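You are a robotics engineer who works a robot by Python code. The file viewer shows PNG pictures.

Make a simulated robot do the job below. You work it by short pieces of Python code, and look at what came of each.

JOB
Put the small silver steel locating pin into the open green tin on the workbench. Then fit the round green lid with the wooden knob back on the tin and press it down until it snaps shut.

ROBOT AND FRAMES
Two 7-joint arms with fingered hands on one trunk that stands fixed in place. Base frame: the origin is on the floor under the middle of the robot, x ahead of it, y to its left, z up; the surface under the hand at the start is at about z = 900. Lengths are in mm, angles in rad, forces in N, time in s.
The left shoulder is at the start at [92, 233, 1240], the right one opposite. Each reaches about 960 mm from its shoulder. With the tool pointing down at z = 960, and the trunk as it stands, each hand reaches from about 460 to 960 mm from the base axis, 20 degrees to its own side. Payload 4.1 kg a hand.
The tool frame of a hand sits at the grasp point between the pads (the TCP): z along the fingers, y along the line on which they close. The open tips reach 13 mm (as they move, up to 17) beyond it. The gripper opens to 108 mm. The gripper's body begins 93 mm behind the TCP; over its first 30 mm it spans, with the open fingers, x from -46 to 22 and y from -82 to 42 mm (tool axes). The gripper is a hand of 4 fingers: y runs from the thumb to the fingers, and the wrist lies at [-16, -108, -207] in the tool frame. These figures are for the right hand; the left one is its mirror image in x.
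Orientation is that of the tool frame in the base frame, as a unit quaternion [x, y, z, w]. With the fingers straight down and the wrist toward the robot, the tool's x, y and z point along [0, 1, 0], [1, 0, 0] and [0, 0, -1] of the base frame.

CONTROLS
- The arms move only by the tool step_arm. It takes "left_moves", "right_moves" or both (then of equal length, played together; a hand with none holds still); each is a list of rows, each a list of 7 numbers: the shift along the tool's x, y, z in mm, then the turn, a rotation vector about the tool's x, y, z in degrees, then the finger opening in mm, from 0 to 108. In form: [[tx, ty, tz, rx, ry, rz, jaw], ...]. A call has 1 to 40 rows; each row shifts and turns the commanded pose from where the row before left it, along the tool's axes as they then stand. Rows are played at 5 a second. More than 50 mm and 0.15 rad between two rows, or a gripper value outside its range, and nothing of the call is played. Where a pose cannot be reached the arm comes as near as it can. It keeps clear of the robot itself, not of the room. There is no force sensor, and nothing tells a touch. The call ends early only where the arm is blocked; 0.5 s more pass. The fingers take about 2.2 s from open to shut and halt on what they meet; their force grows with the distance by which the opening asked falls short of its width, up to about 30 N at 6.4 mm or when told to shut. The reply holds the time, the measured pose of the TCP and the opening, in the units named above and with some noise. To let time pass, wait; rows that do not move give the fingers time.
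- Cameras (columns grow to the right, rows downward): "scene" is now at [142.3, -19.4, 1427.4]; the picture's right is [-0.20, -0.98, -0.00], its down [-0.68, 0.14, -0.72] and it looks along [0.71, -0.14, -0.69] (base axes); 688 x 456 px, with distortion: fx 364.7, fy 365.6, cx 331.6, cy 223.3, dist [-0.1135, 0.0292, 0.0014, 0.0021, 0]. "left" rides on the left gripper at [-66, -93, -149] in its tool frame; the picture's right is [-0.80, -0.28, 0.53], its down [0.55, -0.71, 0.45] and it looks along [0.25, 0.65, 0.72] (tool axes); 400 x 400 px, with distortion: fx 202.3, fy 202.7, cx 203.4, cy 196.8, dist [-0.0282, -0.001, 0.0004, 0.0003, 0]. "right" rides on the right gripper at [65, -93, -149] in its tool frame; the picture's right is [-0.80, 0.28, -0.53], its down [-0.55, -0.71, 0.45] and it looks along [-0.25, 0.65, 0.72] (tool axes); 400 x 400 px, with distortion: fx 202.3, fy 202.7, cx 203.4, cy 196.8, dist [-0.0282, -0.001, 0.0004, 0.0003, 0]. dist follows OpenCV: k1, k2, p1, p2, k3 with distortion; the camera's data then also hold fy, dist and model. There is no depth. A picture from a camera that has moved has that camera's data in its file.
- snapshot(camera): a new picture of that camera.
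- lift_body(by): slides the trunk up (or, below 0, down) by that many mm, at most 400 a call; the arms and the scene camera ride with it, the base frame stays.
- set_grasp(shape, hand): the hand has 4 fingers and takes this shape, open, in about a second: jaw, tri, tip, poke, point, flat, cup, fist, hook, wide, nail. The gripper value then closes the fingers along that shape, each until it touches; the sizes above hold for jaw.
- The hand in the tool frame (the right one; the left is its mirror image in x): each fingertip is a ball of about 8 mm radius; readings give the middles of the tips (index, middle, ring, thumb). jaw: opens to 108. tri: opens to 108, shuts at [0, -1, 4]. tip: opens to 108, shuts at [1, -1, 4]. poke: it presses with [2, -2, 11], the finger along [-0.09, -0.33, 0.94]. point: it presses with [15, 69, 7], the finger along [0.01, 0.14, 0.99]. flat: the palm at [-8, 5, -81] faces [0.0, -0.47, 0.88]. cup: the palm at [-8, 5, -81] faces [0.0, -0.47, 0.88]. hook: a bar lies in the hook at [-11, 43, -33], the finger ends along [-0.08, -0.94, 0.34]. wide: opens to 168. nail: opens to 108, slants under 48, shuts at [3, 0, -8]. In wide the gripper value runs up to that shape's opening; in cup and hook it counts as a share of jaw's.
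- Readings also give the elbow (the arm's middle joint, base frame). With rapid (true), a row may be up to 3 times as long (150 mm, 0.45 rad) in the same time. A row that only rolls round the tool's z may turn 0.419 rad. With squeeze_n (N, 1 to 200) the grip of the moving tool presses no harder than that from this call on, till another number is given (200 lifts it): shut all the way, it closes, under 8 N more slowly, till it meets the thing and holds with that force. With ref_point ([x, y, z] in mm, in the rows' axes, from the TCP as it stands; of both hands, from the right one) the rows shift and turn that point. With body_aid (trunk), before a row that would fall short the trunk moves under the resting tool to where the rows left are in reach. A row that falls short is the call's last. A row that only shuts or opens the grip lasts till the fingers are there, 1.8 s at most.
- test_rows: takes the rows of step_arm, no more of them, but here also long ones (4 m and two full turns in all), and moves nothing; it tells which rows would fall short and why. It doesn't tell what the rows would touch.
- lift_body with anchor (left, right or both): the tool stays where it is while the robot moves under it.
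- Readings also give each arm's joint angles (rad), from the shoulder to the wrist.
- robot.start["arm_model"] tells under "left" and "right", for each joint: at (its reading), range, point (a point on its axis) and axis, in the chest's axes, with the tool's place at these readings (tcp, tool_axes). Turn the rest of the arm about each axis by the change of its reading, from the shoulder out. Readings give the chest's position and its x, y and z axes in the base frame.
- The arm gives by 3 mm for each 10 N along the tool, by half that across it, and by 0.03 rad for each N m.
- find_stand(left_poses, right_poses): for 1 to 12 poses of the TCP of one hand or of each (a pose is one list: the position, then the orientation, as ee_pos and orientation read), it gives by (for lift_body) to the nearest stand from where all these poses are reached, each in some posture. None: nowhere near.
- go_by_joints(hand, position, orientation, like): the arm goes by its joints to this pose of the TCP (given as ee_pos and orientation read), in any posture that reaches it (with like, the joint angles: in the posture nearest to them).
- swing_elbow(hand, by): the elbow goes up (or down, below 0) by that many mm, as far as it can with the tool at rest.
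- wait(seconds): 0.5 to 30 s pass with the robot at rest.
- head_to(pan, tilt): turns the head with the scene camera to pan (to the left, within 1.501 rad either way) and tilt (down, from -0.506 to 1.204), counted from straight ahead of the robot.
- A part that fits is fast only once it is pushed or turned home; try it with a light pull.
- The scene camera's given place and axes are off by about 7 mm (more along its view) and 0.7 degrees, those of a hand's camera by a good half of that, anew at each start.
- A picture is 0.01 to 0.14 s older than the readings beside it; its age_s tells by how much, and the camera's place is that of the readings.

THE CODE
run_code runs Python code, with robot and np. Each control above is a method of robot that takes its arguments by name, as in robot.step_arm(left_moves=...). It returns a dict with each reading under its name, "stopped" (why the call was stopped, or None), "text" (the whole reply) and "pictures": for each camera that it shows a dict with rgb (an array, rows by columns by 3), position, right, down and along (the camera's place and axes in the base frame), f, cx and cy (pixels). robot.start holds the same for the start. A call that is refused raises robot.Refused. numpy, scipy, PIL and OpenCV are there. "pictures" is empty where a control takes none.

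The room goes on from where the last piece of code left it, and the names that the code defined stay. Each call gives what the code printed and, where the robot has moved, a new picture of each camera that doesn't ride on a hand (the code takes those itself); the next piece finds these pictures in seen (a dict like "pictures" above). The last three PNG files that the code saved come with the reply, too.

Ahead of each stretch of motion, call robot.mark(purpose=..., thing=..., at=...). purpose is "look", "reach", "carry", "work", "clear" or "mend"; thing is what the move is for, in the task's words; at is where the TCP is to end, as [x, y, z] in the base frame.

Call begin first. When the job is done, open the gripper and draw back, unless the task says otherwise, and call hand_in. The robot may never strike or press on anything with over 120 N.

Request:
begin()

```text
The code runs in /workdir/runs/start0.
clock: 0.0
left_ee_pos: [691.6, 88.9, 1279.6]
left_orientation: [0.707, 0.707, 0.0, -0.001]
left_grip_width: 107.6
left_shape: jaw
left_fingertips: [[-9.3, 60.8, 3.5], [9.5, 61.6, 4.1], [28.4, 62.0, 0.5], [7.0, -60.8, 1.7]]
left_joint angles: [1.607, 0.784, -0.88, 1.745, 1.183, -1.772, 1.182]
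left_elbow: [440.8, 373.1, 1317.4]
right_ee_pos: [553.2, -396.8, 1203.7]
right_orientation: [0.707, 0.707, -0.001, 0.0]
right_grip_width: 107.6
right_shape: jaw
right_fingertips: [[9.3, 61.3, 4.2], [-9.9, 62.0, 4.4], [-28.0, 62.0, 0.7], [-6.8, -60.8, 2.2]]
right_joint angles: [0.845, 1.632, -0.374, 2.227, 1.447, -1.408, 0.892]
right_elbow: [180.2, -604.6, 1290.4]
trunk travel left (down, up): [-725.0, 215.0]
chest position: [3.7, -1.6, 1217.9]
chest axes: [[1.0, -0.0004, -0.004], [0.0004, 1.0, 0.0013], [0.004, -0.0013, 1.0]]
head pan, tilt: [-0.199, 0.759]
at 0 s; pictures: scene
```

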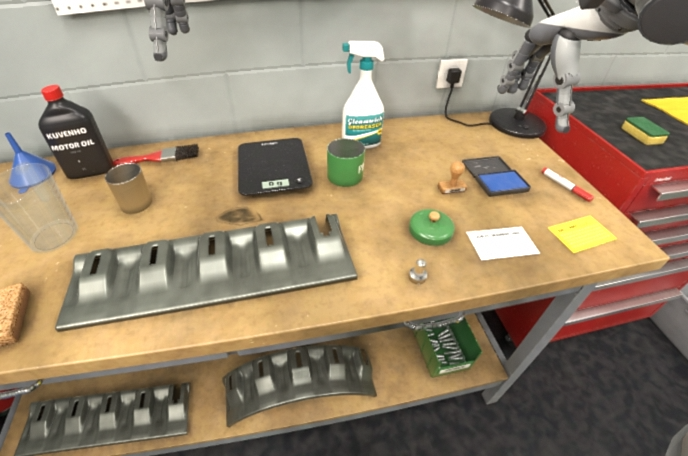

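```python
import numpy as np, cv2, json
from PIL import Image
print(robot.start.keys())
print({k:(v if k!='rgb' else v.shape) for k,v in robot.start['pictures']['scene'].items()})
print(robot.start['arm_model'])
P={}
for c in ['scene','left','right']:
    r=robot.snapshot(camera=c)
    P[c]=r['pictures'][c]
    print(c,{k:(v if k!='rgb' else v.shape) for k,v in P[c].items()})
im=P['scene']['rgb']
Image.fromarray(im[120:310,300:490]).resize((1140,1140),Image.BICUBIC).save('a.png')
Image.fromarray(P['left']['rgb']).resize((800,800),Image.BICUBIC).save('l.png')
Image.fromarray(P['right']['rgb']).resize((800,800),Image.BICUBIC).save('r.png')
```

```text
dict_keys(['stopped', 'text', 'clock', 'left_ee_pos', 'left_orientation', 'left_grip_width', 'left_shape', 'left_fingertips', 'left_joint angles', 'left_elbow', 'right_ee_pos', 'right_orientation', 'right_grip_width', 'right_shape', 'right_fingertips', 'right_joint angles', 'right_elbow', 'trunk travel left (down, up)', 'chest position', 'chest axes', 'head pan, tilt', 'pictures', 'arm_model'])
{'position': array([ 142.3,  -19.4, 1427.4]), 'right': array([-1.989e-01, -9.800e-01, -5.000e-04]), 'down': array([-0.6777,  0.1379, -0.7223]), 'along': array([ 0.7079, -0.1433, -0.6916]), 'f': 364.7, 'cx': 331.6, 'cy': 223.3, 'fy': 365.6, 'dist': array([-0.1135,  0.0292,  0.0014,  0.0021,  0.    ]), 'model': 'radial', 'age_s': 0.117, 'rgb': (456, 688, 3)}
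{'left': {'at': [1.60745, 0.78365, -0.88, 1.74533, 1.18264, -1.77133, 1.18229], 'range': [[-1.15192, 2.96706], [-0.40143, 2.56563], [-2.56563, 2.56563], [0.03491, 2.51327], [-2.86234, 2.86234], [-2.00713, 2.00713], [-3.00197, 3.00197]], 'point': [[65.2, 167.2, 0.3], [86.8, 234.2, 21.9], [188.4, 284.2, 41.6], [435.8, 374.1, 100.8], [483.5, 287.3, 149.1], [570.7, 108.7, 272.2], [604.1, 108.6, 228.5]], 'axis': [[0.0012, -0.9557, -0.2943], [-0.0404, -0.2941, 0.9549], [-0.884, -0.4349, -0.1713], [0.3279, -0.3157, -0.8904], [-0.1746, 0.906, -0.3855], [-0.7353, -0.3804, -0.5609], [-0.607, 0.0014, 0.7947]], 'slides': [False, False, False, False, False, False, False], 'tcp': [680.2, 92.1, 66.0], 'tool_axes': [[-0.0006, 1.0, -0.0022], [1.0, 0.0006, 0.0065], [0.0065, -0.0022, -1.0]]}, 'right': {'at': [0.84474, 1.63153, -0.3735, 2.22669, 1.44635, -1.40848, 0.89169], 'range': [[-1.15192, 2.96706], [-0.40143, 2.56563], [-2.56563, 2.56563], [0.03491, 2.51327], [-2.86234, 2.86234], [-2.00713, 2.00713], [-3.00197, 3.00197]], 'point': [[65.2, -164.1, 0.8], [81.4, -235.5, 7.9], [101.7, -347.4, 23.9], [176.8, -601.7, 74.2], [260.6, -540.7, 111.8], [433.6, -409.1, 198.0], [467.0, -409.2, 154.3]], 'axis': [[-0.0012, -0.955, 0.2968], [-0.6611, -0.2219, -0.7168], [0.1766, -0.9744, 0.1388], [-0.4378, 0.0485, 0.8978], [0.5909, 0.7681, 0.2466], [0.618, -0.6275, 0.4736], [0.6072, -0.0017, -0.7946]], 'slides': [False, False, False, False, False, False, False], 'tcp': [543.2, -393.4, -8.2], 'tool_axes': [[0.0004, 1.0, -0.0018], [1.0, -0.0003, 0.0067], [0.0067, -0.0018, -1.0]]}}
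scene {'position': array([ 142.3,  -19.4, 1427.4]), 'right': array([-1.989e-01, -9.800e-01, -5.000e-04]), 'down': array([-0.6777,  0.1379, -0.7223]), 'along': array([ 0.7079, -0.1433, -0.6916]), 'f': 364.7, 'cx': 331.6, 'cy': 223.3, 'fy': 365.6, 'dist': array([-0.1135,  0.0292,  0.0014,  0.0021,  0.    ]), 'model': 'radial', 'age_s': 0.117, 'rgb': (456, 688, 3)}
left {'position': array([ 597.4,   24.1, 1427.4]), 'right': array([-0.2833, -0.7982, -0.5316]), 'down': array([-0.7059,  0.5488, -0.4479]), 'along': array([ 0.6491,  0.2484, -0.719 ]), 'f': 202.3, 'cx': 203.4, 'cy': 196.8, 'fy': 202.7, 'dist': array([-0.0282, -0.001 ,  0.0004,  0.0003,  0.    ]), 'model': 'radial', 'age_s': 0.133, 'rgb': (400, 400, 3)}
right {'position': array([ 459.4, -331.4, 1352.9]), 'right': array([ 0.2831, -0.7981,  0.5318]), 'down': array([-0.7056, -0.5489, -0.4482]), 'along': array([ 0.6496, -0.2484, -0.7186]), 'f': 202.3, 'cx': 203.4, 'cy': 196.8, 'fy': 202.7, 'dist': array([-0.0282, -0.001 ,  0.0004,  0.0003,  0.    ]), 'model': 'radial', 'age_s': 0.117, 'rgb': (400, 400, 3)}
at 0 s; pictures: a.png, l.png, r.png
```

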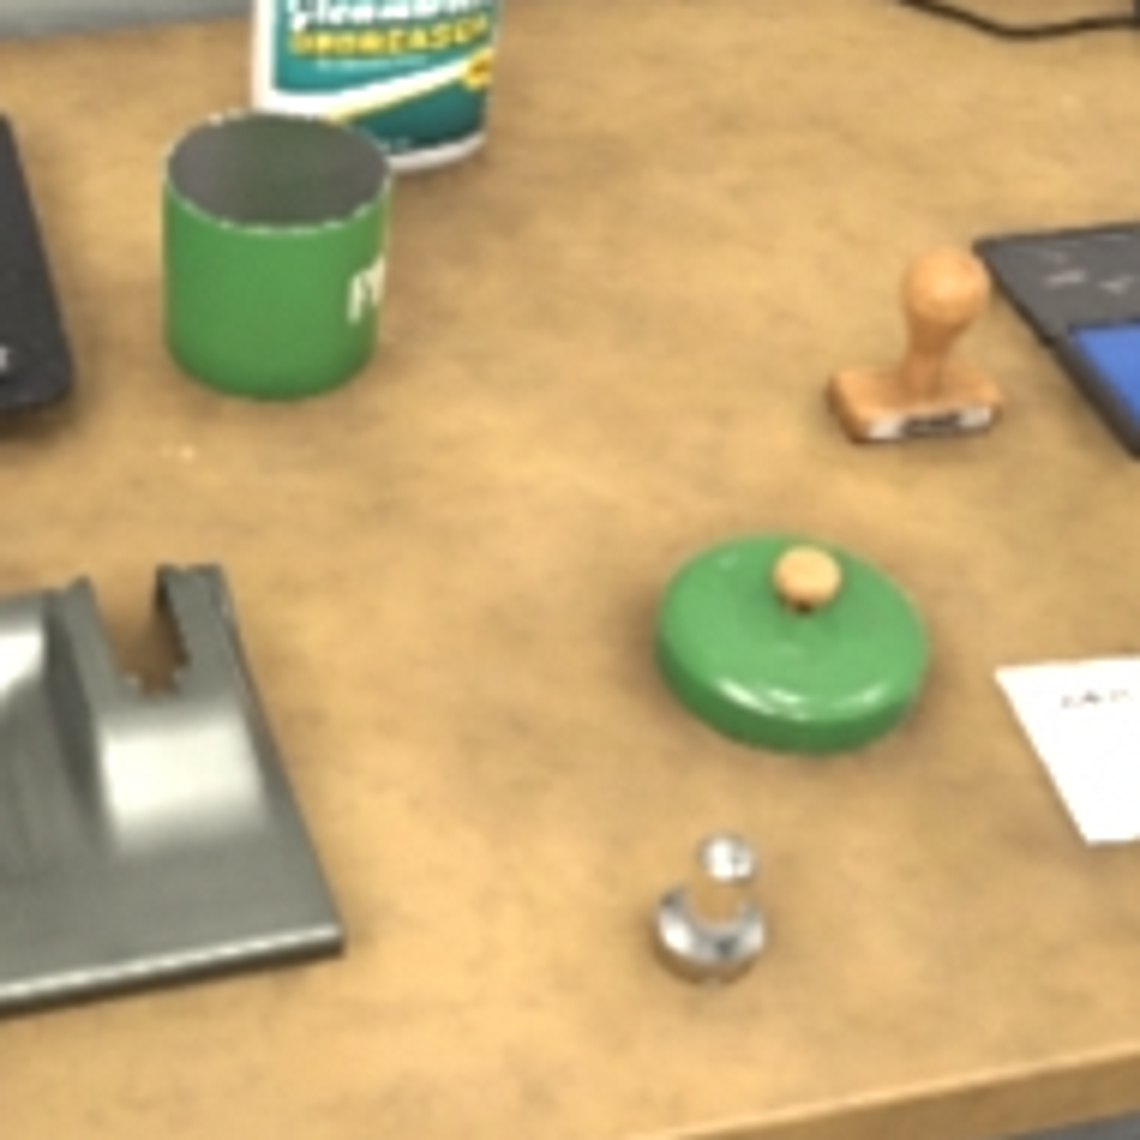

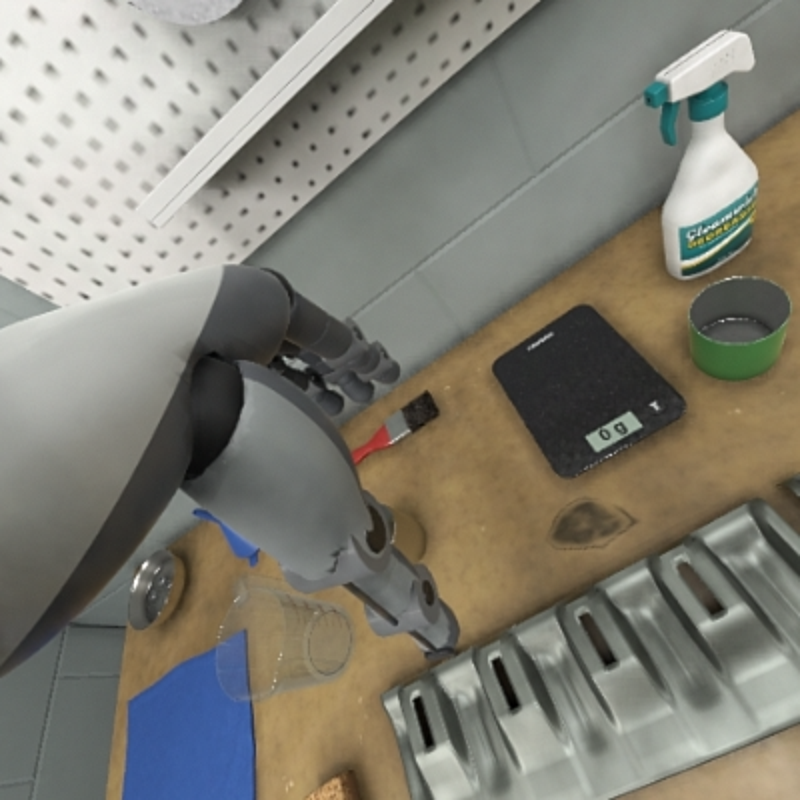

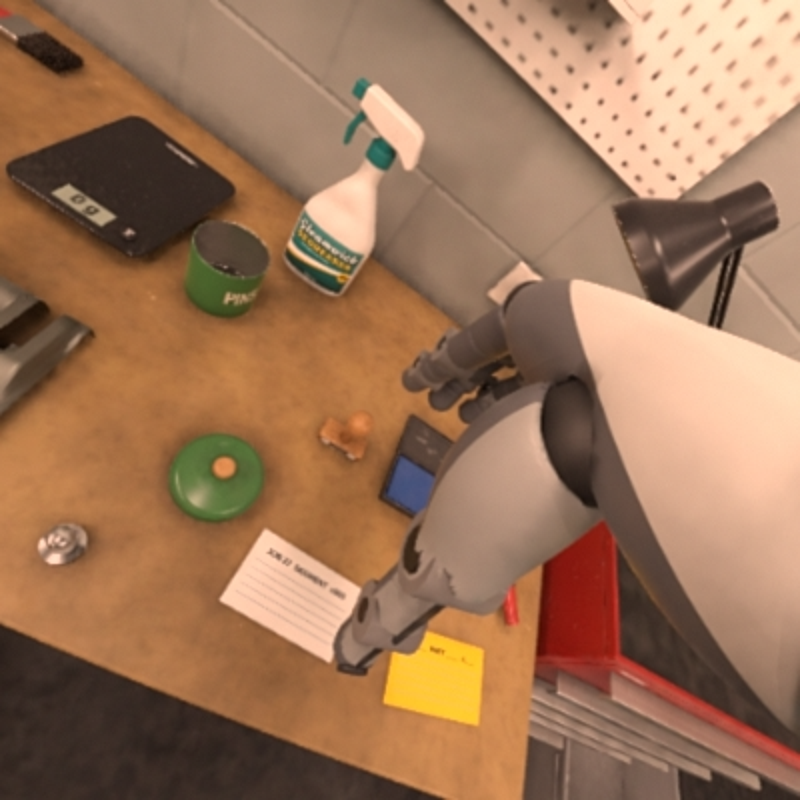

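```python
from scipy.spatial.transform import Rotation as Rot
from scipy.optimize import least_squares
from PIL import ImageDraw
def Kd(c): return np.array([[c['f'],0,c['cx']],[0,c.get('fy',c['f']),c['cy']],[0,0,1.]]),np.array(c['dist'],float)
def Rc(c):
    R=np.array([c['right'],c['down'],c['along']],float); u,s,v=np.linalg.svd(R); return u@v
def ray(c,uv):
    K,d=Kd(c); p=cv2.undistortPointsIter(np.array([[uv]],float),K,d,None,None,(3,50,1e-9))[0,0]
    v=Rc(c).T@np.array([p[0],p[1],1.]); return v/np.linalg.norm(v)
def onz(c,uv,z):
    v=ray(c,uv); o=np.array(c['position']); return o+v*(z-o[2])/v[2]
def proj(c,X):
    X=np.atleast_2d(np.array(X,float)); K,d=Kd(c)
    Y=(X-np.array(c['position']))@Rc(c).T
    return cv2.projectPoints(Y,np.zeros(3),np.zeros(3),K,d)[0][:,0]
def tri(obs):
    A=np.zeros((3,3));b=np.zeros(3)
    for c,uv in obs:
        v=ray(c,uv);M=np.eye(3)-np.outer(v,v);A+=M;b+=M@np.array(c['position'])
    X=np.linalg.solve(A,b)
    return X,[ (proj(c,X)[0]-uv).round(1) for c,uv in obs]
def crop(c,x0,y0,x1,y1,s,name=None,pts=None,grid=10):
    im=Image.fromarray(c['rgb'][y0:y1,x0:x1]).resize(((x1-x0)*s,(y1-y0)*s),Image.BICUBIC)
    d=ImageDraw.Draw(im)
    if grid:
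        for x in range((x0//grid+1)*grid,x1,grid):
            X=(x-x0+.5)*s; d.line([X,0,X,8],fill='red'); d.text((X+2,8),str(x),fill='red')
        for y in range((y0//grid+1)*grid,y1,grid):
            Y=(y-y0+.5)*s; d.line([0,Y,8,Y],fill='red'); d.text((10,Y-4),str(y),fill='red')
    if pts is not None:
        for p in pts:
            X=(p[0]-x0+.5)*s;Y=(p[1]-y0+.5)*s; d.ellipse([X-1.5,Y-1.5,X+1.5,Y+1.5],fill='magenta')
    if name: im.save(name)
    return im
def side(ims,name):
    W=sum(i.width for i in ims);H=max(i.height for i in ims);o=Image.new('RGB',(W,H));x=0
    for i in ims:o.paste(i,(x,0));x+=i.width
    o.save(name)
side([crop(P['scene'],400,250,440,290,14),crop(P['right'],12,252,52,292,14)],'a.png')
side([crop(P['scene'],402,198,462,258,11),crop(P['right'],78,208,138,268,11)],'b.png')
side([crop(P['scene'],318,132,374,192,9),crop(P['right'],86,104,142,164,9),crop(P['left'],340,134,400,194,9)],'c.png')
```

```text
at 0 s; pictures: a.png, b.png, c.png
```

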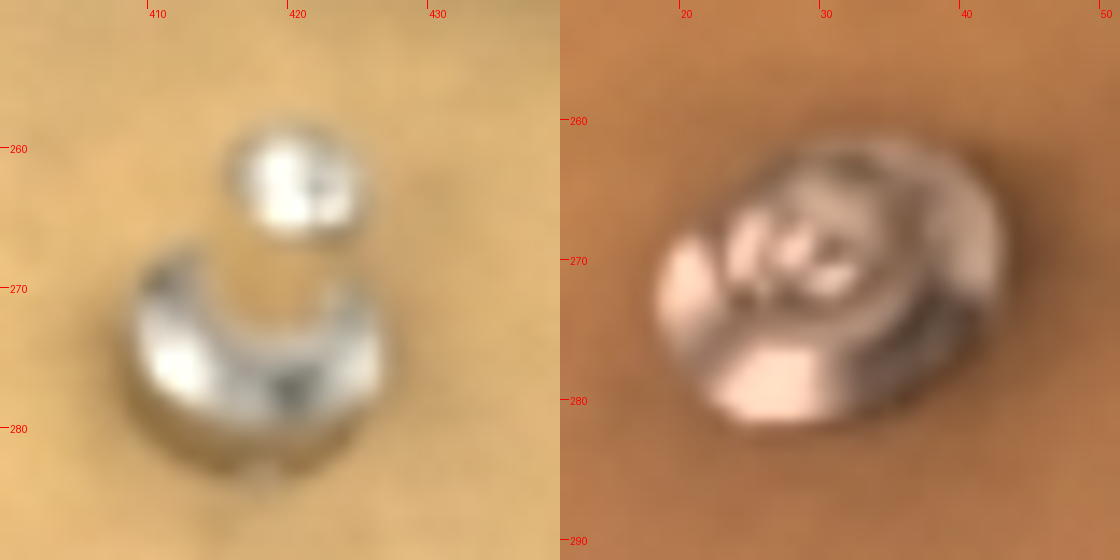

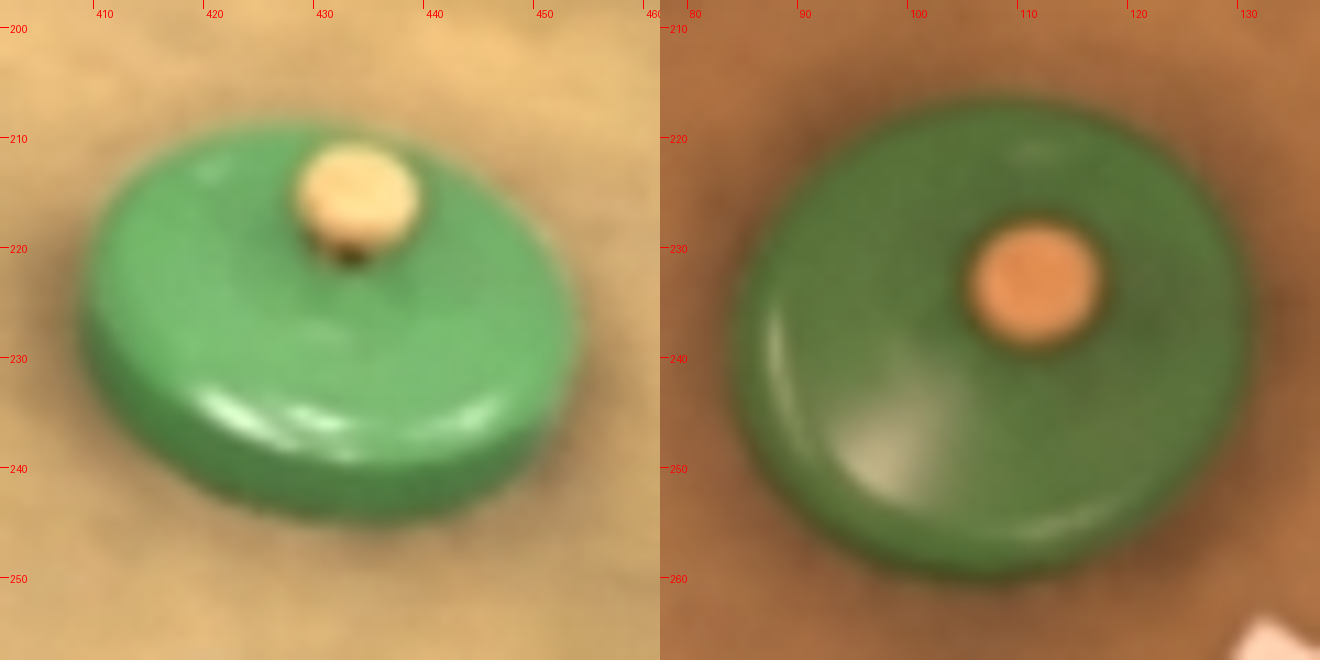

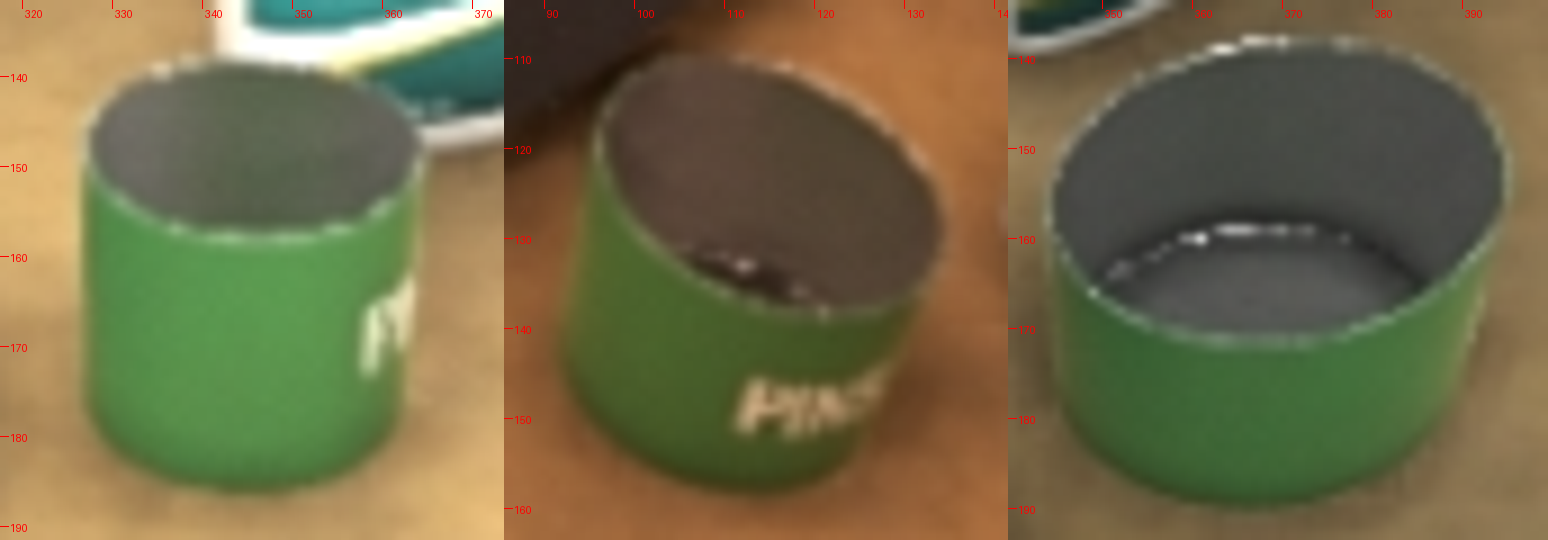

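```python
S,Rr,L=P['scene'],P['right'],P['left']
print('knob',tri([(S,(434.1,215.3)),(Rr,(111.6,233.3))]))
print('pintop',tri([(S,(420.7,262.5)),(Rr,(29.5,269.5))]))
print('rim',tri([(S,(345.6,148)),(Rr,(115,124)),(L,(369.5,154.7))]))
print('rim',tri([(Rr,(115,124)),(L,(369.5,154.7))]))
side([crop(S,455,205,625,275,6)],'a.png')
side([crop(Rr,100,255,250,370,7)],'b.png')
side([crop(S,230,130,320,205,6),crop(Rr,0,50,125,135,5),crop(L,240,145,350,245,5)],'c.png')
```

```text
knob (array([ 614.84492098, -322.91907806,  945.66588116]), [array([1.2, 0.8]), array([-0.2, -1.4])])
pintop (array([ 504.16236368, -252.11022525,  947.53008848]), [array([2.1, 1.3]), array([-0.4, -2.7])])
rim (array([ 823.80945142, -191.76714728,  988.61895877]), [array([ 1.1, -0.4]), array([ 1.2, -1. ]), array([-0.7,  2.5])])
rim (array([ 822.77271586, -192.99750747,  990.17909828]), [array([ 1.5, -0.9]), array([0.4, 2. ])])
at 0 s; pictures: a.png, b.png, c.png
```

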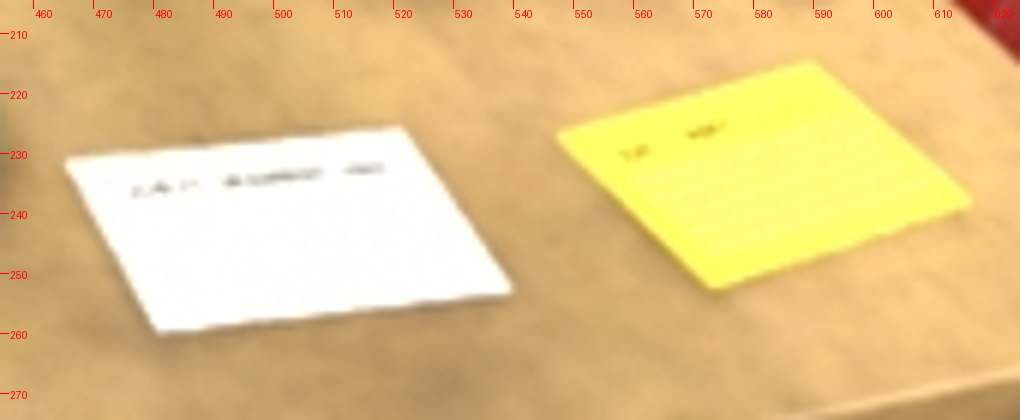

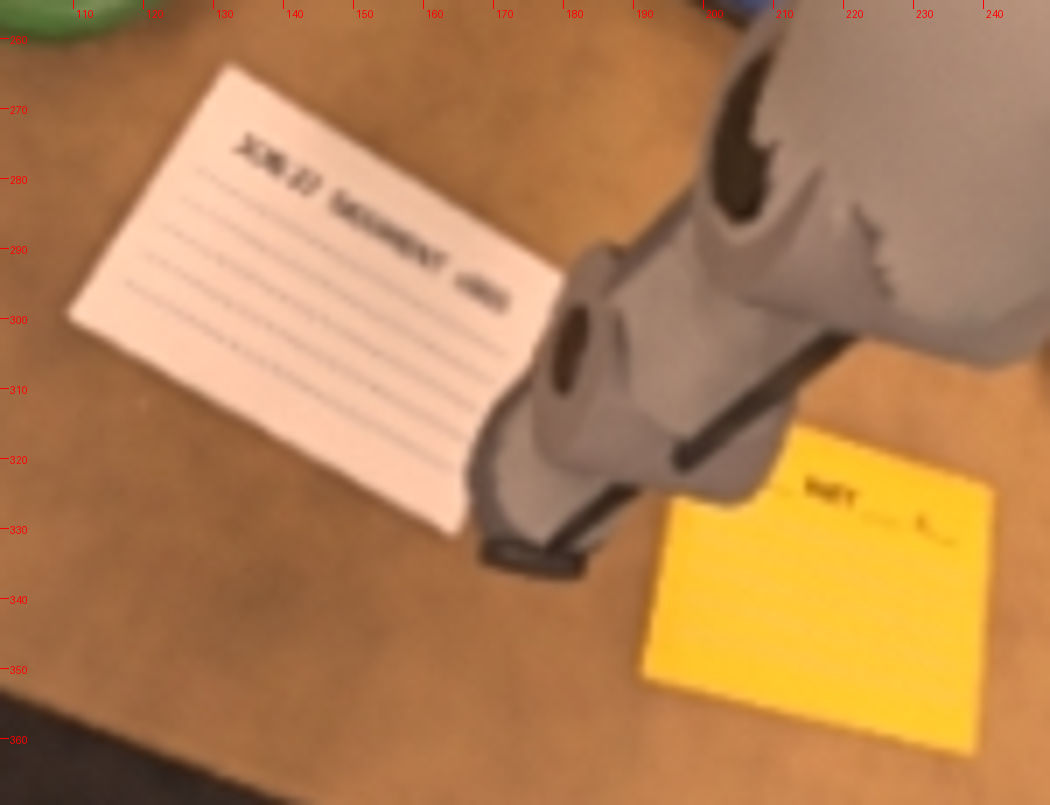

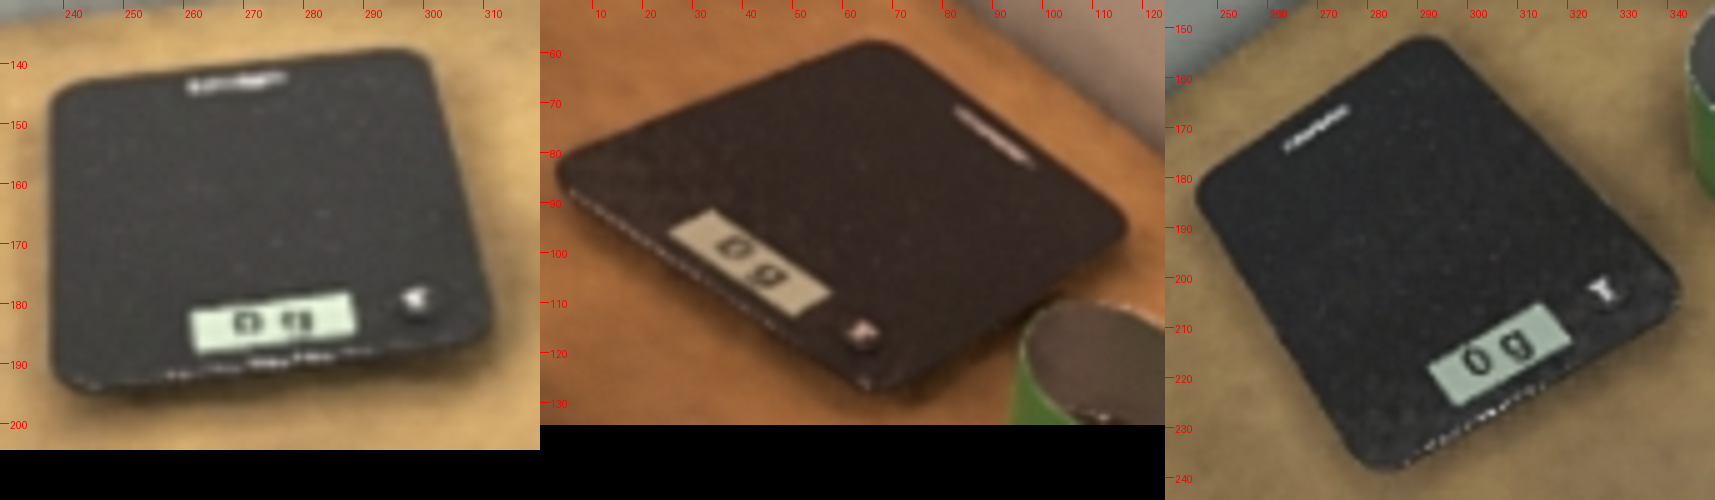

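```python
views={'S0':('scene',S),'R0':('right',Rr),'L0':('left',L)}
obs={
'cTL':{'S0':(465.2,230.8),'R0':(132,263.3)},
'cBL':{'S0':(480.7,260.2),'R0':(109,299.5)},
'cBR':{'S0':(540.2,253.2),'R0':(164.7,331.3)},
'yTR':{'S0':(590,214),'R0':(241.7,324.3)},
'yBR':{'S0':(616.8,238.3),'R0':(238.8,362.5)},
'yBL':{'S0':(573.2,253.2),'R0':(191,351.2)},
'dTL':{'S0':(261,181.2),'R0':(33.8,91.2),'L0':(291.8,217.8)},
'dTR':{'S0':(287.8,178.2),'R0':(58,108),'L0':(314.5,205)},
'dBR':{'S0':(289,185),'R0':(50.5,113.2),'L0':(321.2,212.8)},
'dBL':{'S0':(262,188.3),'R0':(25,95.8),'L0':(298,226)},
'T':{'S0':(298.7,179.3),'R0':(64,115.8),'L0':(327.2,202.2)},
'logo':{'S0':(268.8,143),'R0':(90,76.7),'L0':(269.8,170.2)},
'knob':{'S0':(434.1,215.3),'R0':(111.6,233.3)},
'pin':{'S0':(420.7,262.5),'R0':(29.5,269.5)},
'rim':{'S0':(345.6,148),'R0':(115,124),'L0':(369.5,154.7)},
}
flat=['cTL','cBL','cBR','yTR','yBR','yBL']
def corr(c,e):
    R=Rc(c); c2=dict(c); c2['position']=np.array(c['position'])+R.T@e[:3]
    R2=Rot.from_rotvec(e[3:6]).as_matrix()@R
    c2['right'],c2['down'],c2['along']=R2; return c2
camn=['scene','right','left']
def BA(verbose=True):
    names=list(obs); X0=[tri([(views[v][1],uv) for v,uv in obs[n].items()])[0] for n in names]
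    vn=list(views)
    def unpack(p):
        E={c:p[6*i:6*i+6] for i,c in enumerate(camn)}
        V={v:p[19+6*i:25+6*i] for i,v in enumerate(vn)}
        X=p[19+6*len(vn):].reshape(-1,3); return E,p[18],V,X
    def f(p):
        E,zt,V,X=unpack(p); r=[]
        C={v:corr(corr(views[v][1],V[v]),E[views[v][0]]) for v in vn}
        for n,x in zip(names,X):
            for v,uv in obs[n].items(): r+=list((proj(C[v],x)[0]-uv)/0.4)
            if n in flat: r.append((x[2]-zt-0.3)/0.3)
        for c in camn:
            k=1 if c=='scene' else .55
            r+=list(E[c][:3]/(np.array([4,4,6])*k))+list(E[c][3:]/(0.007*k))
        for v in vn: r+=list(V[v][:3]/0.3)+list(V[v][3:]/0.001)
        r.append((zt-900)/10)
        return np.array(r)
    p0=np.r_[np.zeros(18),900,np.zeros(6*len(vn)),np.ravel(X0)]
    s=least_squares(f,p0,x_scale='jac')
    E,zt,V,X=unpack(s.x); cov=np.linalg.inv(s.jac.T@s.jac); sd=np.sqrt(np.diag(cov))
    sX=sd[19+6*len(vn):].reshape(-1,3)
    if verbose:
        print('cost',s.cost,'n',len(s.fun)-len(s.x),'zt',zt.round(1),sd[18].round(1))
        for c in camn: print(c,E[c][:3].round(1),np.degrees(E[c][3:]).round(2))
        for n,x,q in zip(names,X,sX): print(n,x.round(1),q.round(1))
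    return E,zt,dict(zip(names,X))
np.set_printoptions(suppress=True,precision=3,linewidth=150)
E,zt,X=BA()
```

```text
cost 9.667190473224883 n 35 zt 905.6 4.6
scene [ 3.6  1.5 -3.8] [ 0.01 -0.    0.11]
right [ 1.2 -1.8  1. ] [ 0.08 -0.13 -0.1 ]
left [0.3 1.9 1.4] [ 0.11  0.04 -0.16]
cTL [ 596.3 -394.8  906. ] [2.7 2.9 4.6]
cBL [ 518.6 -389.3  905.9] [2.4 2.9 4.6]
cBR [ 509.2 -516.9  905.9] [2.6 3.8 4.6]
yTR [ 588.1 -705.6  906. ] [3.1 5.6 4.6]
yBR [ 510.9 -712.9  905.9] [2.9 5.7 4.6]
yBL [ 495.6 -586.4  905.9] [2.6 4.5 4.6]
dTL [821.6   4.2 925. ] [4.  2.5 5. ]
dTR [820.9 -56.9 924.4] [3.9 2.3 4.9]
dBR [796.9 -57.2 922.5] [3.7 2.3 4.9]
dBL [796.2   3.6 924.2] [3.7 2.5 4.9]
T [809.3 -81.3 926.7] [3.8 2.2 4.8]
logo [984.1 -25.2 925.1] [5.7 2.6 5.5]
knob [ 615.7 -325.9  945. ] [2.7 2.5 4.4]
pin [ 504.8 -254.8  946.1] [2.3 2.1 4.2]
rim [ 824.8 -193.   986.8] [3.8 2.2 4.2]
at 0 s; pictures: none, as the robot has not moved
```

```python
def cc(v): return corr(views[v][1],E[views[v][0]])
def circ(c,r,z,n=36):
    t=np.linspace(0,2*np.pi,n,endpoint=False); return np.c_[c[0]+r*np.cos(t),c[1]+r*np.sin(t),np.full(n,z)]
def ov(v,box,s,Xs,grid=10): return crop(views[v][1],*box,s,pts=proj(cc(v),np.vstack(Xs)),grid=grid)
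t=X['rim'];k=X['knob'];p=X['pin']
M=[circ(t,41.5,t[2]),circ(t,41.5,zt)]
side([ov('S0',(318,132,374,192),9,M),ov('R0',(86,104,142,164),9,M),ov('L0',(340,134,400,194),9,M)],'c.png')
M=[circ(k,43,zt),circ(k,43,zt+16),circ(k,9.5,k[2],12)]
side([ov('S0',(402,198,462,258),11,M),ov('R0',(78,208,138,268),11,M)],'b.png')
M=[circ(p,16,zt,24),circ(p,16,zt+8,24),circ(p,8,p[2],12),circ(p,8,zt+8,12)]
side([ov('S0',(400,250,440,290),14,M),ov('R0',(12,252,52,292),14,M)],'a.png')
```

```text
at 0 s; pictures: c.png, b.png, a.png
```

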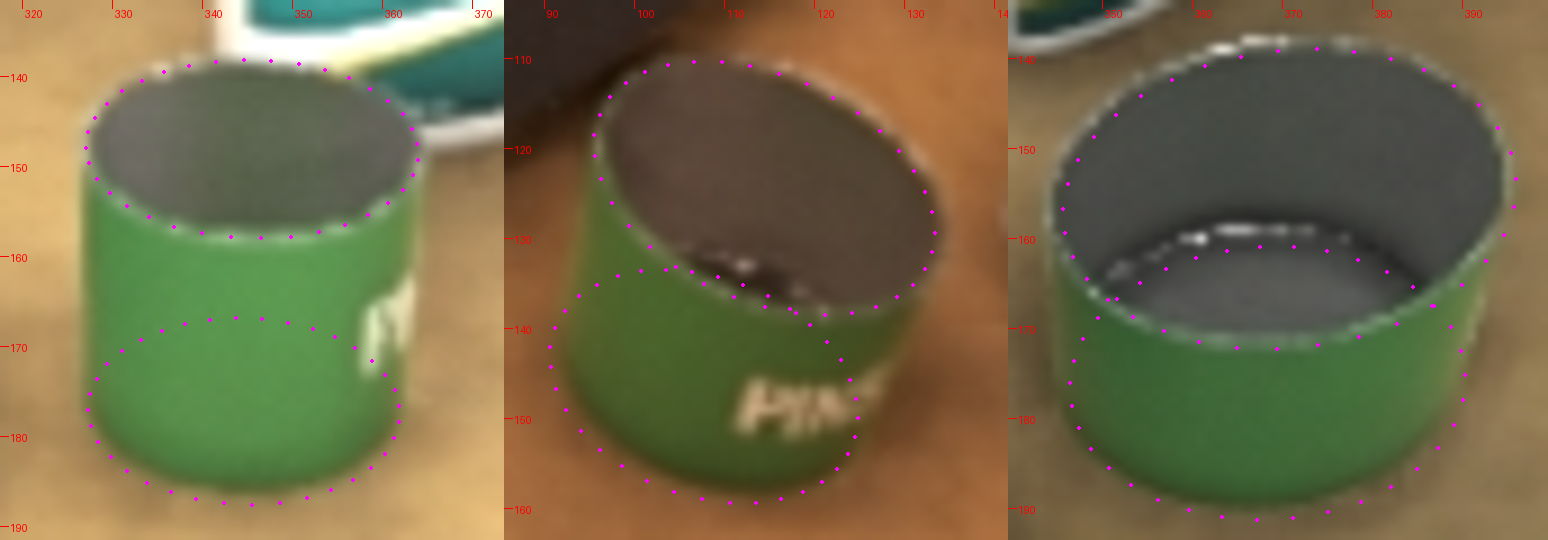

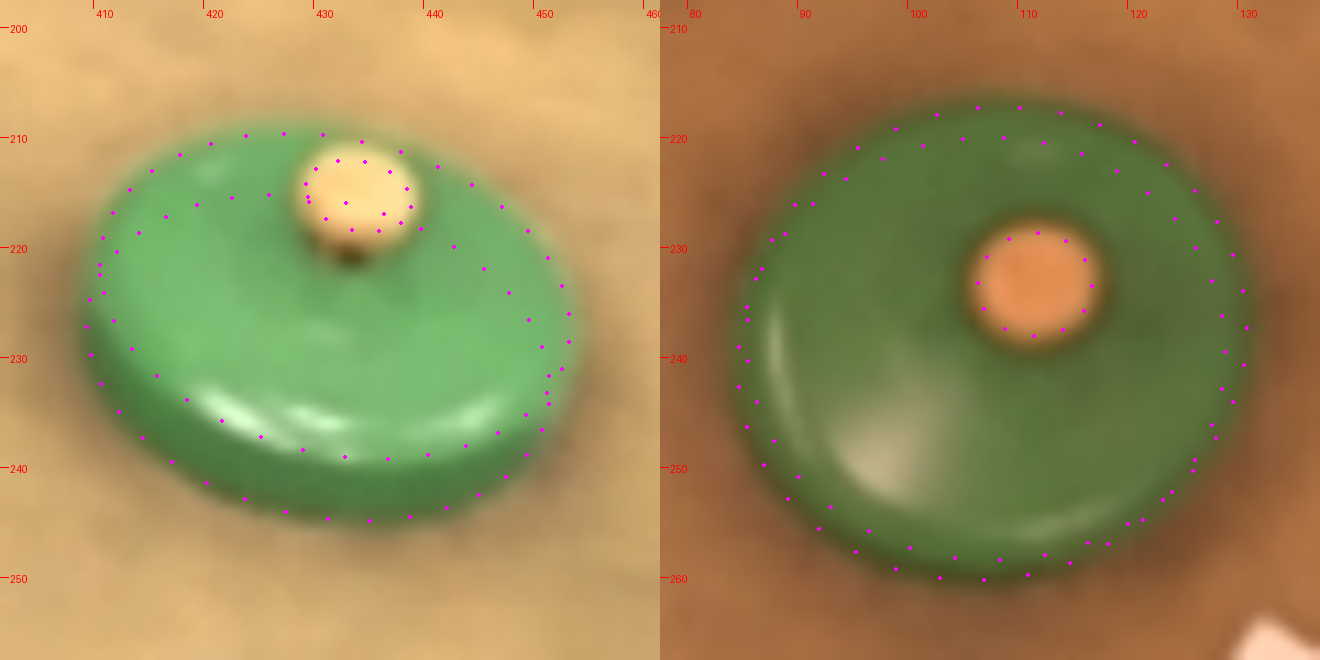

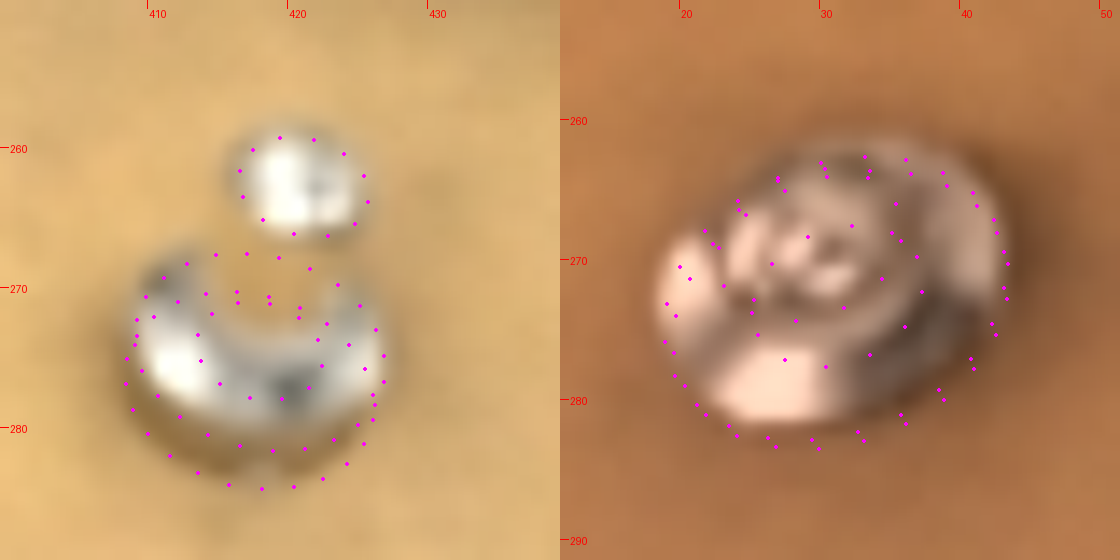

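```python
print('bottle base',onz(cc('S0'),(362,149),zt),onz(cc('S0'),(381,143),zt),onz(cc('R0'),(143,131),zt),onz(cc('R0'),(170,148),zt),onz(cc('L0'),(340,140),zt))
print('nozzle',tri([(cc('S0'),(346,47)),(cc('R0'),(180,44)),(cc('L0'),(328,47))]))
print('trigger',tri([(cc('S0'),(350,72)),(cc('R0'),(173,70)),(cc('L0'),(335,70))]))
print('stamp',tri([(cc('S0'),(457.5,168)),(cc('R0'),(179.5,212))]))
R0=Rot.from_quat([0.70710678,0.70710678,0,0])
cmd={'p':np.array(robot.start['right_ee_pos'],float),'R':Rot.from_quat(robot.start['right_orientation']),'j':108.}
def rows_for(poses,st=None):
    st=st or cmd; p,R=st['p'].copy(),st['R']; rows=[]
    for q,Q,j in poses:
        rows.append([float(x) for x in np.r_[R.inv().apply(np.array(q)-p),np.degrees((R.inv()*Q).as_rotvec()),j]]); p,R=np.array(q,float),Q
    return rows
W=[([505,-255,1010],R0,50),([505,-255,935],R0,50),([520,-250,1060],R0,50),([825,-193,1060],R0,50),([825,-193,960],R0,50),([825,-193,1060],R0,50),([616,-326,1020],R0,50),([616,-326,945],R0,50)]
print(robot.test_rows(right_moves=rows_for(W))['text'])
```

```text
bottle base [ 936.259 -265.849  905.63 ] [ 955.793 -324.52   905.63 ] [ 949.17  -228.912  905.63 ] [ 958.258 -323.024  905.63 ] [ 951.5   -220.466  905.63 ]
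nozzle (array([ 959.879, -219.118, 1165.42 ]), [array([-0.6, -0.3]), array([0.2, 0.5]), array([ 0.5, -0.1])])
trigger (array([ 961.612, -229.905, 1108.07 ]), [array([-0.9, -0.9]), array([0.2, 0.9]), array([0.6, 0.2])])
stamp (array([ 728.195, -425.296,  967.912]), [array([-0.1, -0.1]), array([0. , 0.1])])
right hand would fall short: row 1, 3 (row 1: joint 4, 6 at its end (1 is at the shoulder); short by 50.0 mm and 0.0 rad; another posture of the arm reaches the last pose; with body_aid the robot looks for a place from which the rows are in reach)
right fingertips at the last pose, as now bent (base frame): [[675.0, -315.0, 943.0], [676.0, -334.0, 943.0], [676.0, -352.0, 947.0], [553.0, -331.0, 945.0]]
at 0 s; pictures: scene
```

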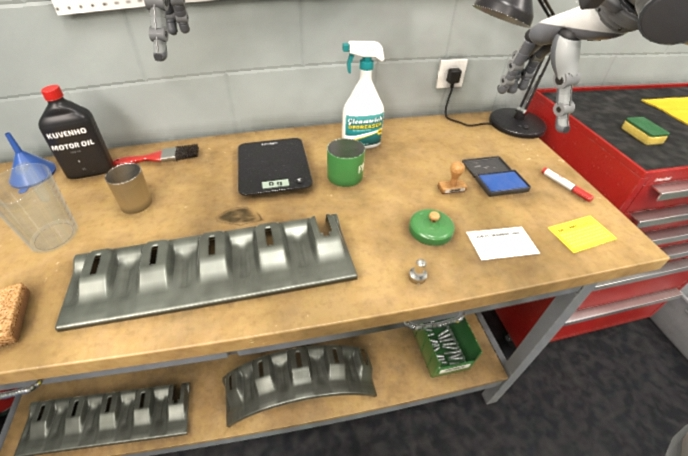

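```python
def Ry(deg): return Rot.from_euler('z',deg,degrees=True)*R0
for yaw in [20,30,40,50,60,75]:
    Q=Ry(yaw)
    W=[([505,-255,1010],Q,50),([505,-255,935],Q,50),([520,-250,1010],Q,50),([600,-235,1060],Q,50),([825,-193,1060],Q,50),([825,-193,960],Q,50),([825,-193,1060],Q,50),([616,-326,1020],Q,50),([616,-326,945],Q,50)]
    r=robot.test_rows(right_moves=rows_for(W)); print(yaw,r['text'])
print(r.keys())
```

```text
20 every row is in reach
right fingertips at the last pose, as now bent (base frame): [[669.0, -295.0, 943.0], [676.0, -312.0, 943.0], [682.0, -329.0, 947.0], [559.0, -352.0, 945.0]]
30 every row is in reach
right fingertips at the last pose, as now bent (base frame): [[663.0, -286.0, 943.0], [673.0, -302.0, 943.0], [682.0, -317.0, 947.0], [565.0, -361.0, 945.0]]
40 every row is in reach
right fingertips at the last pose, as now bent (base frame): [[655.0, -278.0, 943.0], [668.0, -292.0, 943.0], [680.0, -306.0, 947.0], [572.0, -369.0, 945.0]]
50 every row is in reach
right fingertips at the last pose, as now bent (base frame): [[647.0, -272.0, 943.0], [662.0, -283.0, 943.0], [676.0, -295.0, 947.0], [581.0, -375.0, 945.0]]
60 every row is in reach
right fingertips at the last pose, as now bent (base frame): [[637.0, -267.0, 943.0], [654.0, -276.0, 943.0], [670.0, -285.0, 947.0], [590.0, -381.0, 945.0]]
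75 every row is in reach
right fingertips at the last pose, as now bent (base frame): [[622.0, -263.0, 943.0], [640.0, -267.0, 943.0], [658.0, -272.0, 947.0], [605.0, -385.0, 945.0]]
dict_keys(['stopped', 'text', 'every row is in reach', 'right fingertips at the last pose, as now bent (base frame)', 'pictures'])
at 0 s; pictures: scene
```

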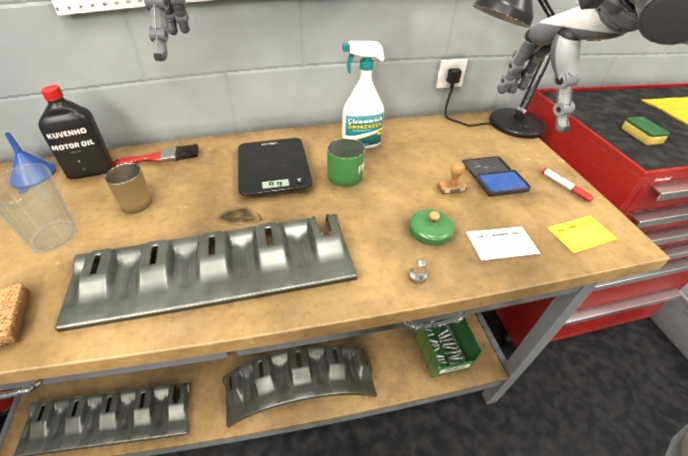

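```python
from scipy.interpolate import CubicSpline, PchipInterpolator
last=None
def show(r):
    global last; last=r
    print({k:r[k] for k in ['stopped','clock','right_ee_pos','right_orientation','right_grip_width','right_fingertips','right_joint angles','right_elbow','chest position'] if k in r})
    if 'right_ee_pos' in r:
        print('err',(np.array(r['right_ee_pos'])-cmd['p']).round(1),np.degrees((Rot.from_quat(r['right_orientation'])*cmd['R'].inv()).as_rotvec()).round(2))
def plan(pts,Q=None,j=None,step=35,n=None):
    Q=cmd['R'] if Q is None else Q; j=cmd['j'] if j is None else j
    A=np.vstack([cmd['p']]+[np.array(q,float) for q in pts])
    d=np.r_[0,np.cumsum(np.maximum(np.linalg.norm(np.diff(A,axis=0),axis=1),1e-6))]
    u=np.linspace(0,d[-1],400); C=PchipInterpolator(d,A)(u)
    s=np.r_[0,np.cumsum(np.linalg.norm(np.diff(C,axis=0),axis=1))]
    rv=(cmd['R'].inv()*Q).as_rotvec()
    n=n or max(2,int(np.ceil(1.25*s[-1]/step)),int(np.ceil(1.3*np.linalg.norm(rv)/0.13)))
    tt=np.arange(n)+.5; w=np.minimum(1,np.minimum(tt,n-tt)/(0.2*n+1e-9)); f=np.cumsum(w)/w.sum()
    out=[]
    for a in f:
        q=np.array([np.interp(a*s[-1],s,C[:,i]) for i in range(3)]) if s[-1]>1e-3 else A[-1]
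        out.append((q,cmd['R']*Rot.from_rotvec(rv*a),float(np.clip(cmd['j']+(j-cmd['j'])*a,0,108))))
    return out
def play(poses,**kw):
    r=robot.step_arm(right_moves=rows_for(poses),**kw)
    cmd['p'],cmd['R'],cmd['j']=np.array(poses[-1][0],float),poses[-1][1],poses[-1][2]
    show(r); return r
def snap(name,cam):
    r=robot.snapshot(camera=cam); c=r['pictures'][cam]; c['ee']=(r.get('right_ee_pos'),r.get('right_orientation')); P[name]=c; return c
Q45=Ry(45)
robot.mark(purpose='reach',thing='small silver steel locating pin',at=[505,-255,990])
r=robot.set_grasp(shape='tri',hand='right'); show(r)
pl=plan([[505,-255,990]],Q45,50)
print(len(pl),robot.test_rows(right_moves=rows_for(pl))['text'])
r=play(pl)
c=snap('R1','right'); s=snap('S1','scene')
Image.fromarray(c['rgb']).resize((1000,1000),Image.BICUBIC).save('r.png')
crop(s,340,100,560,320,5,'a.png',grid=20)
```

```text
{'stopped': None, 'clock': 0.9, 'right_ee_pos': [553.0, -396.3, 1203.5], 'right_orientation': [0.707, 0.707, -0.001, -0.001], 'right_grip_width': 105.4, 'right_fingertips': [[10.1, 61.5, 3.7], [-9.9, 62.0, 4.4], [-27.3, -8.3, -56.4], [-6.8, -60.8, 2.2]], 'right_joint angles': [0.845, 1.632, -0.374, 2.227, 1.447, -1.408, 0.892], 'right_elbow': [180.2, -604.6, 1290.4], 'chest position': [3.7, -1.6, 1217.9]}
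err [-0.2  0.5 -0.2] [ 0.08  0.08 -0.  ]
10 every row is in reach
right fingertips at the last pose, as now bent (base frame): [[539.0, -203.0, 988.0], [554.0, -217.0, 988.0], [517.0, -279.0, 1050.0], [465.0, -301.0, 990.0]]
{'stopped': None, 'clock': 4.0, 'right_ee_pos': [504.3, -253.9, 991.0], 'right_orientation': [0.383, 0.924, -0.002, 0.0], 'right_grip_width': 50.3, 'right_fingertips': [[9.6, 32.2, 3.7], [-10.4, 33.4, 4.4], [-27.5, -6.7, -60.8], [-2.9, -33.4, 3.0]], 'right_joint angles': [0.539, 1.356, -0.572, 2.442, 1.196, -1.044, 0.398], 'right_elbow': [207.2, -595.6, 1164.3], 'chest position': [3.7, -1.3, 1217.9]}
err [-0.7  1.1  1. ] [-0.21  0.09 -0.03]
at 4 s; pictures: scene, r.png, a.png
```

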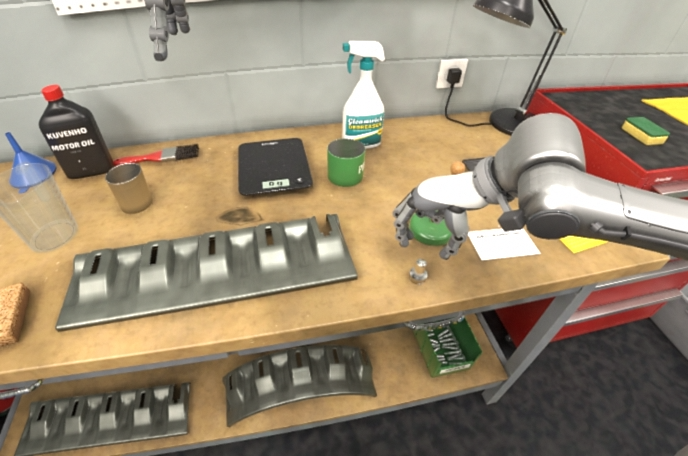

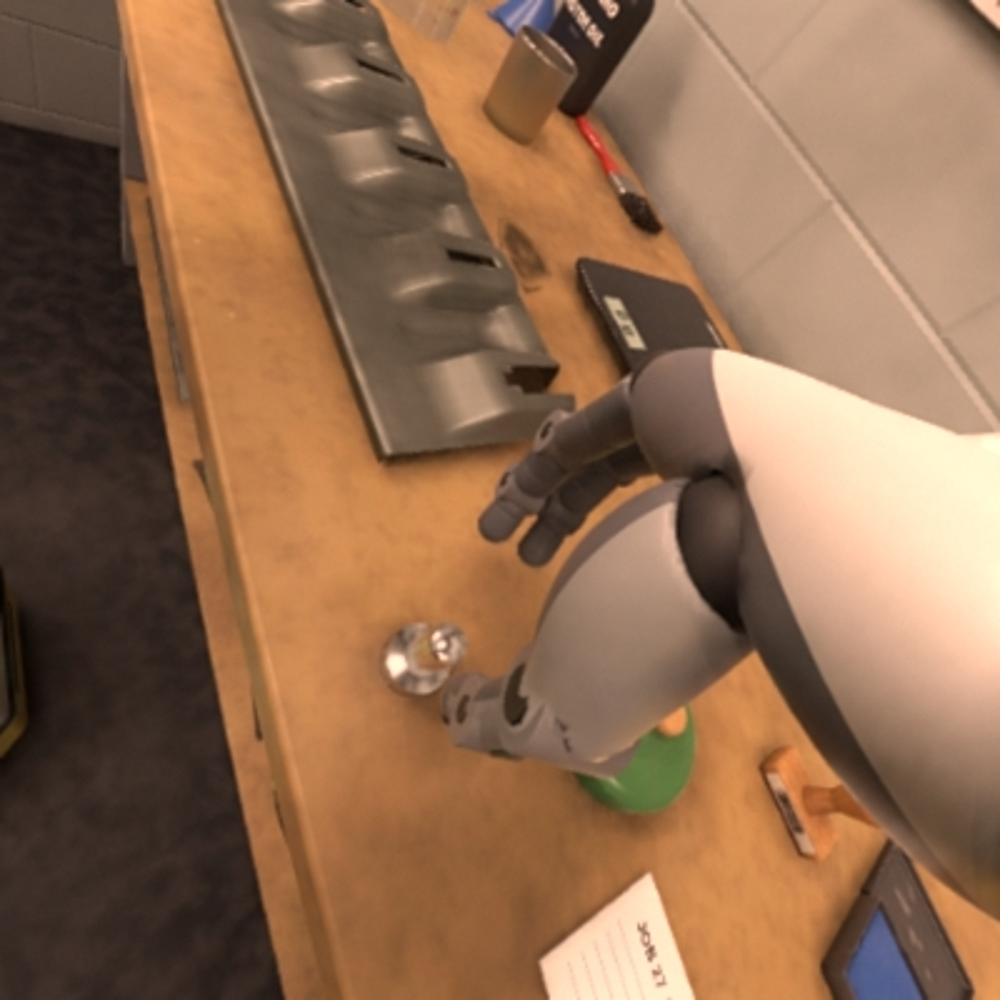

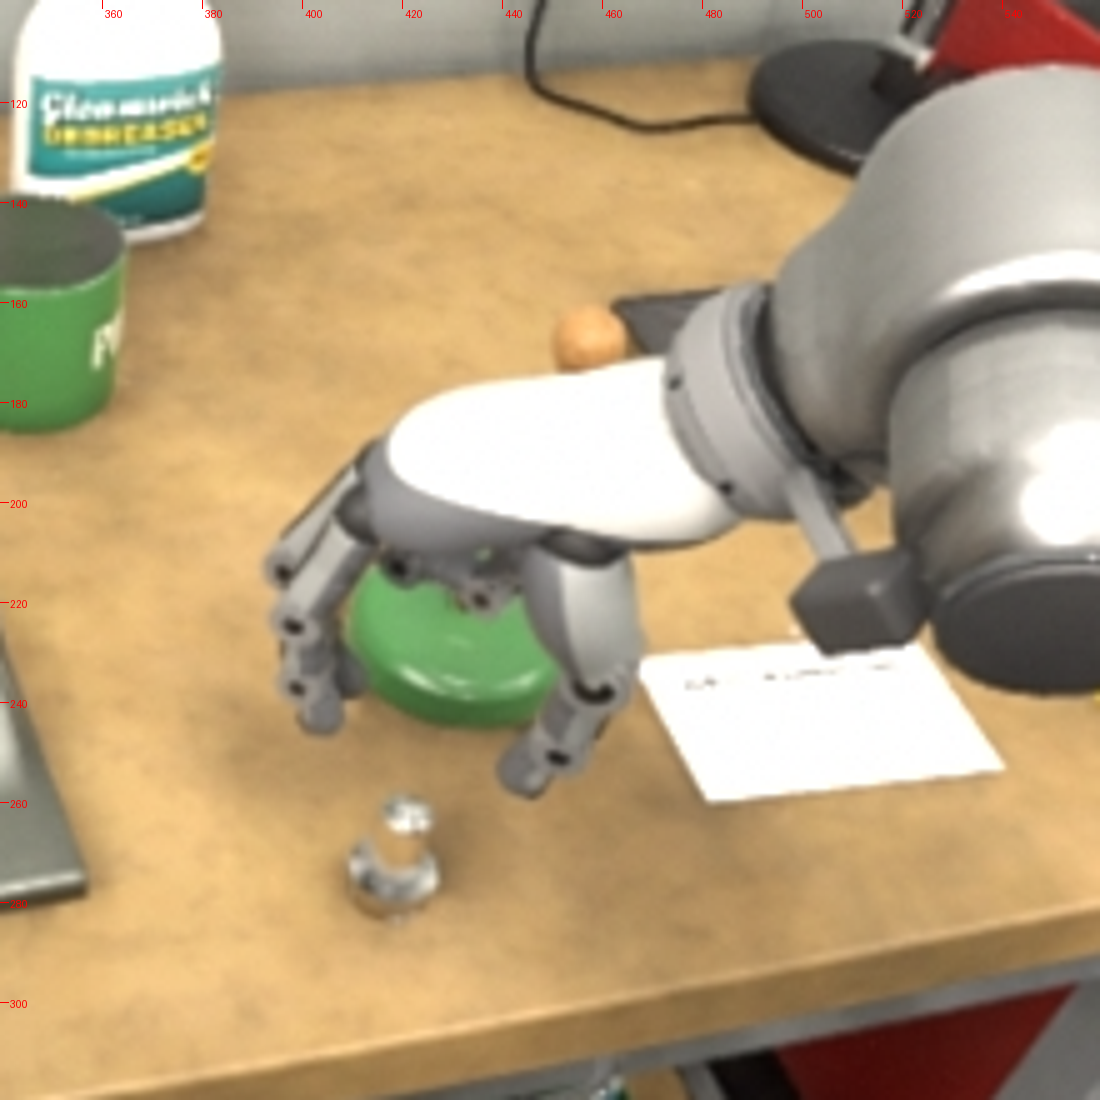

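```python
R1=P['R1']; views['R1']=('right',R1)
def tips(r):
    return np.array(r['right_ee_pos'])+Rot.from_quat(r['right_orientation']).apply(np.array(r['right_fingertips']))
p=X['pin'];M=[circ(p,16,zt,24),circ(p,16,zt+10,24),circ(p,8,p[2],12),tips(last)]
side([ov('R1',(140,235,200,295),12,M),ov('R1',(180,180,240,240),12,M)],'a.png')
M=[np.array(list(X.values()))]
side([ov('R1',(205,335,285,400),9,M),ov('R1',(230,105,295,155),11,M)],'b.png')
side([crop(R1,140,130,240,200,7),crop(S,295,205,365,290,7),crop(Rr,0,130,60,215,7)],'c.png')
```

```text
at 4 s; pictures: a.png, b.png, c.png
```

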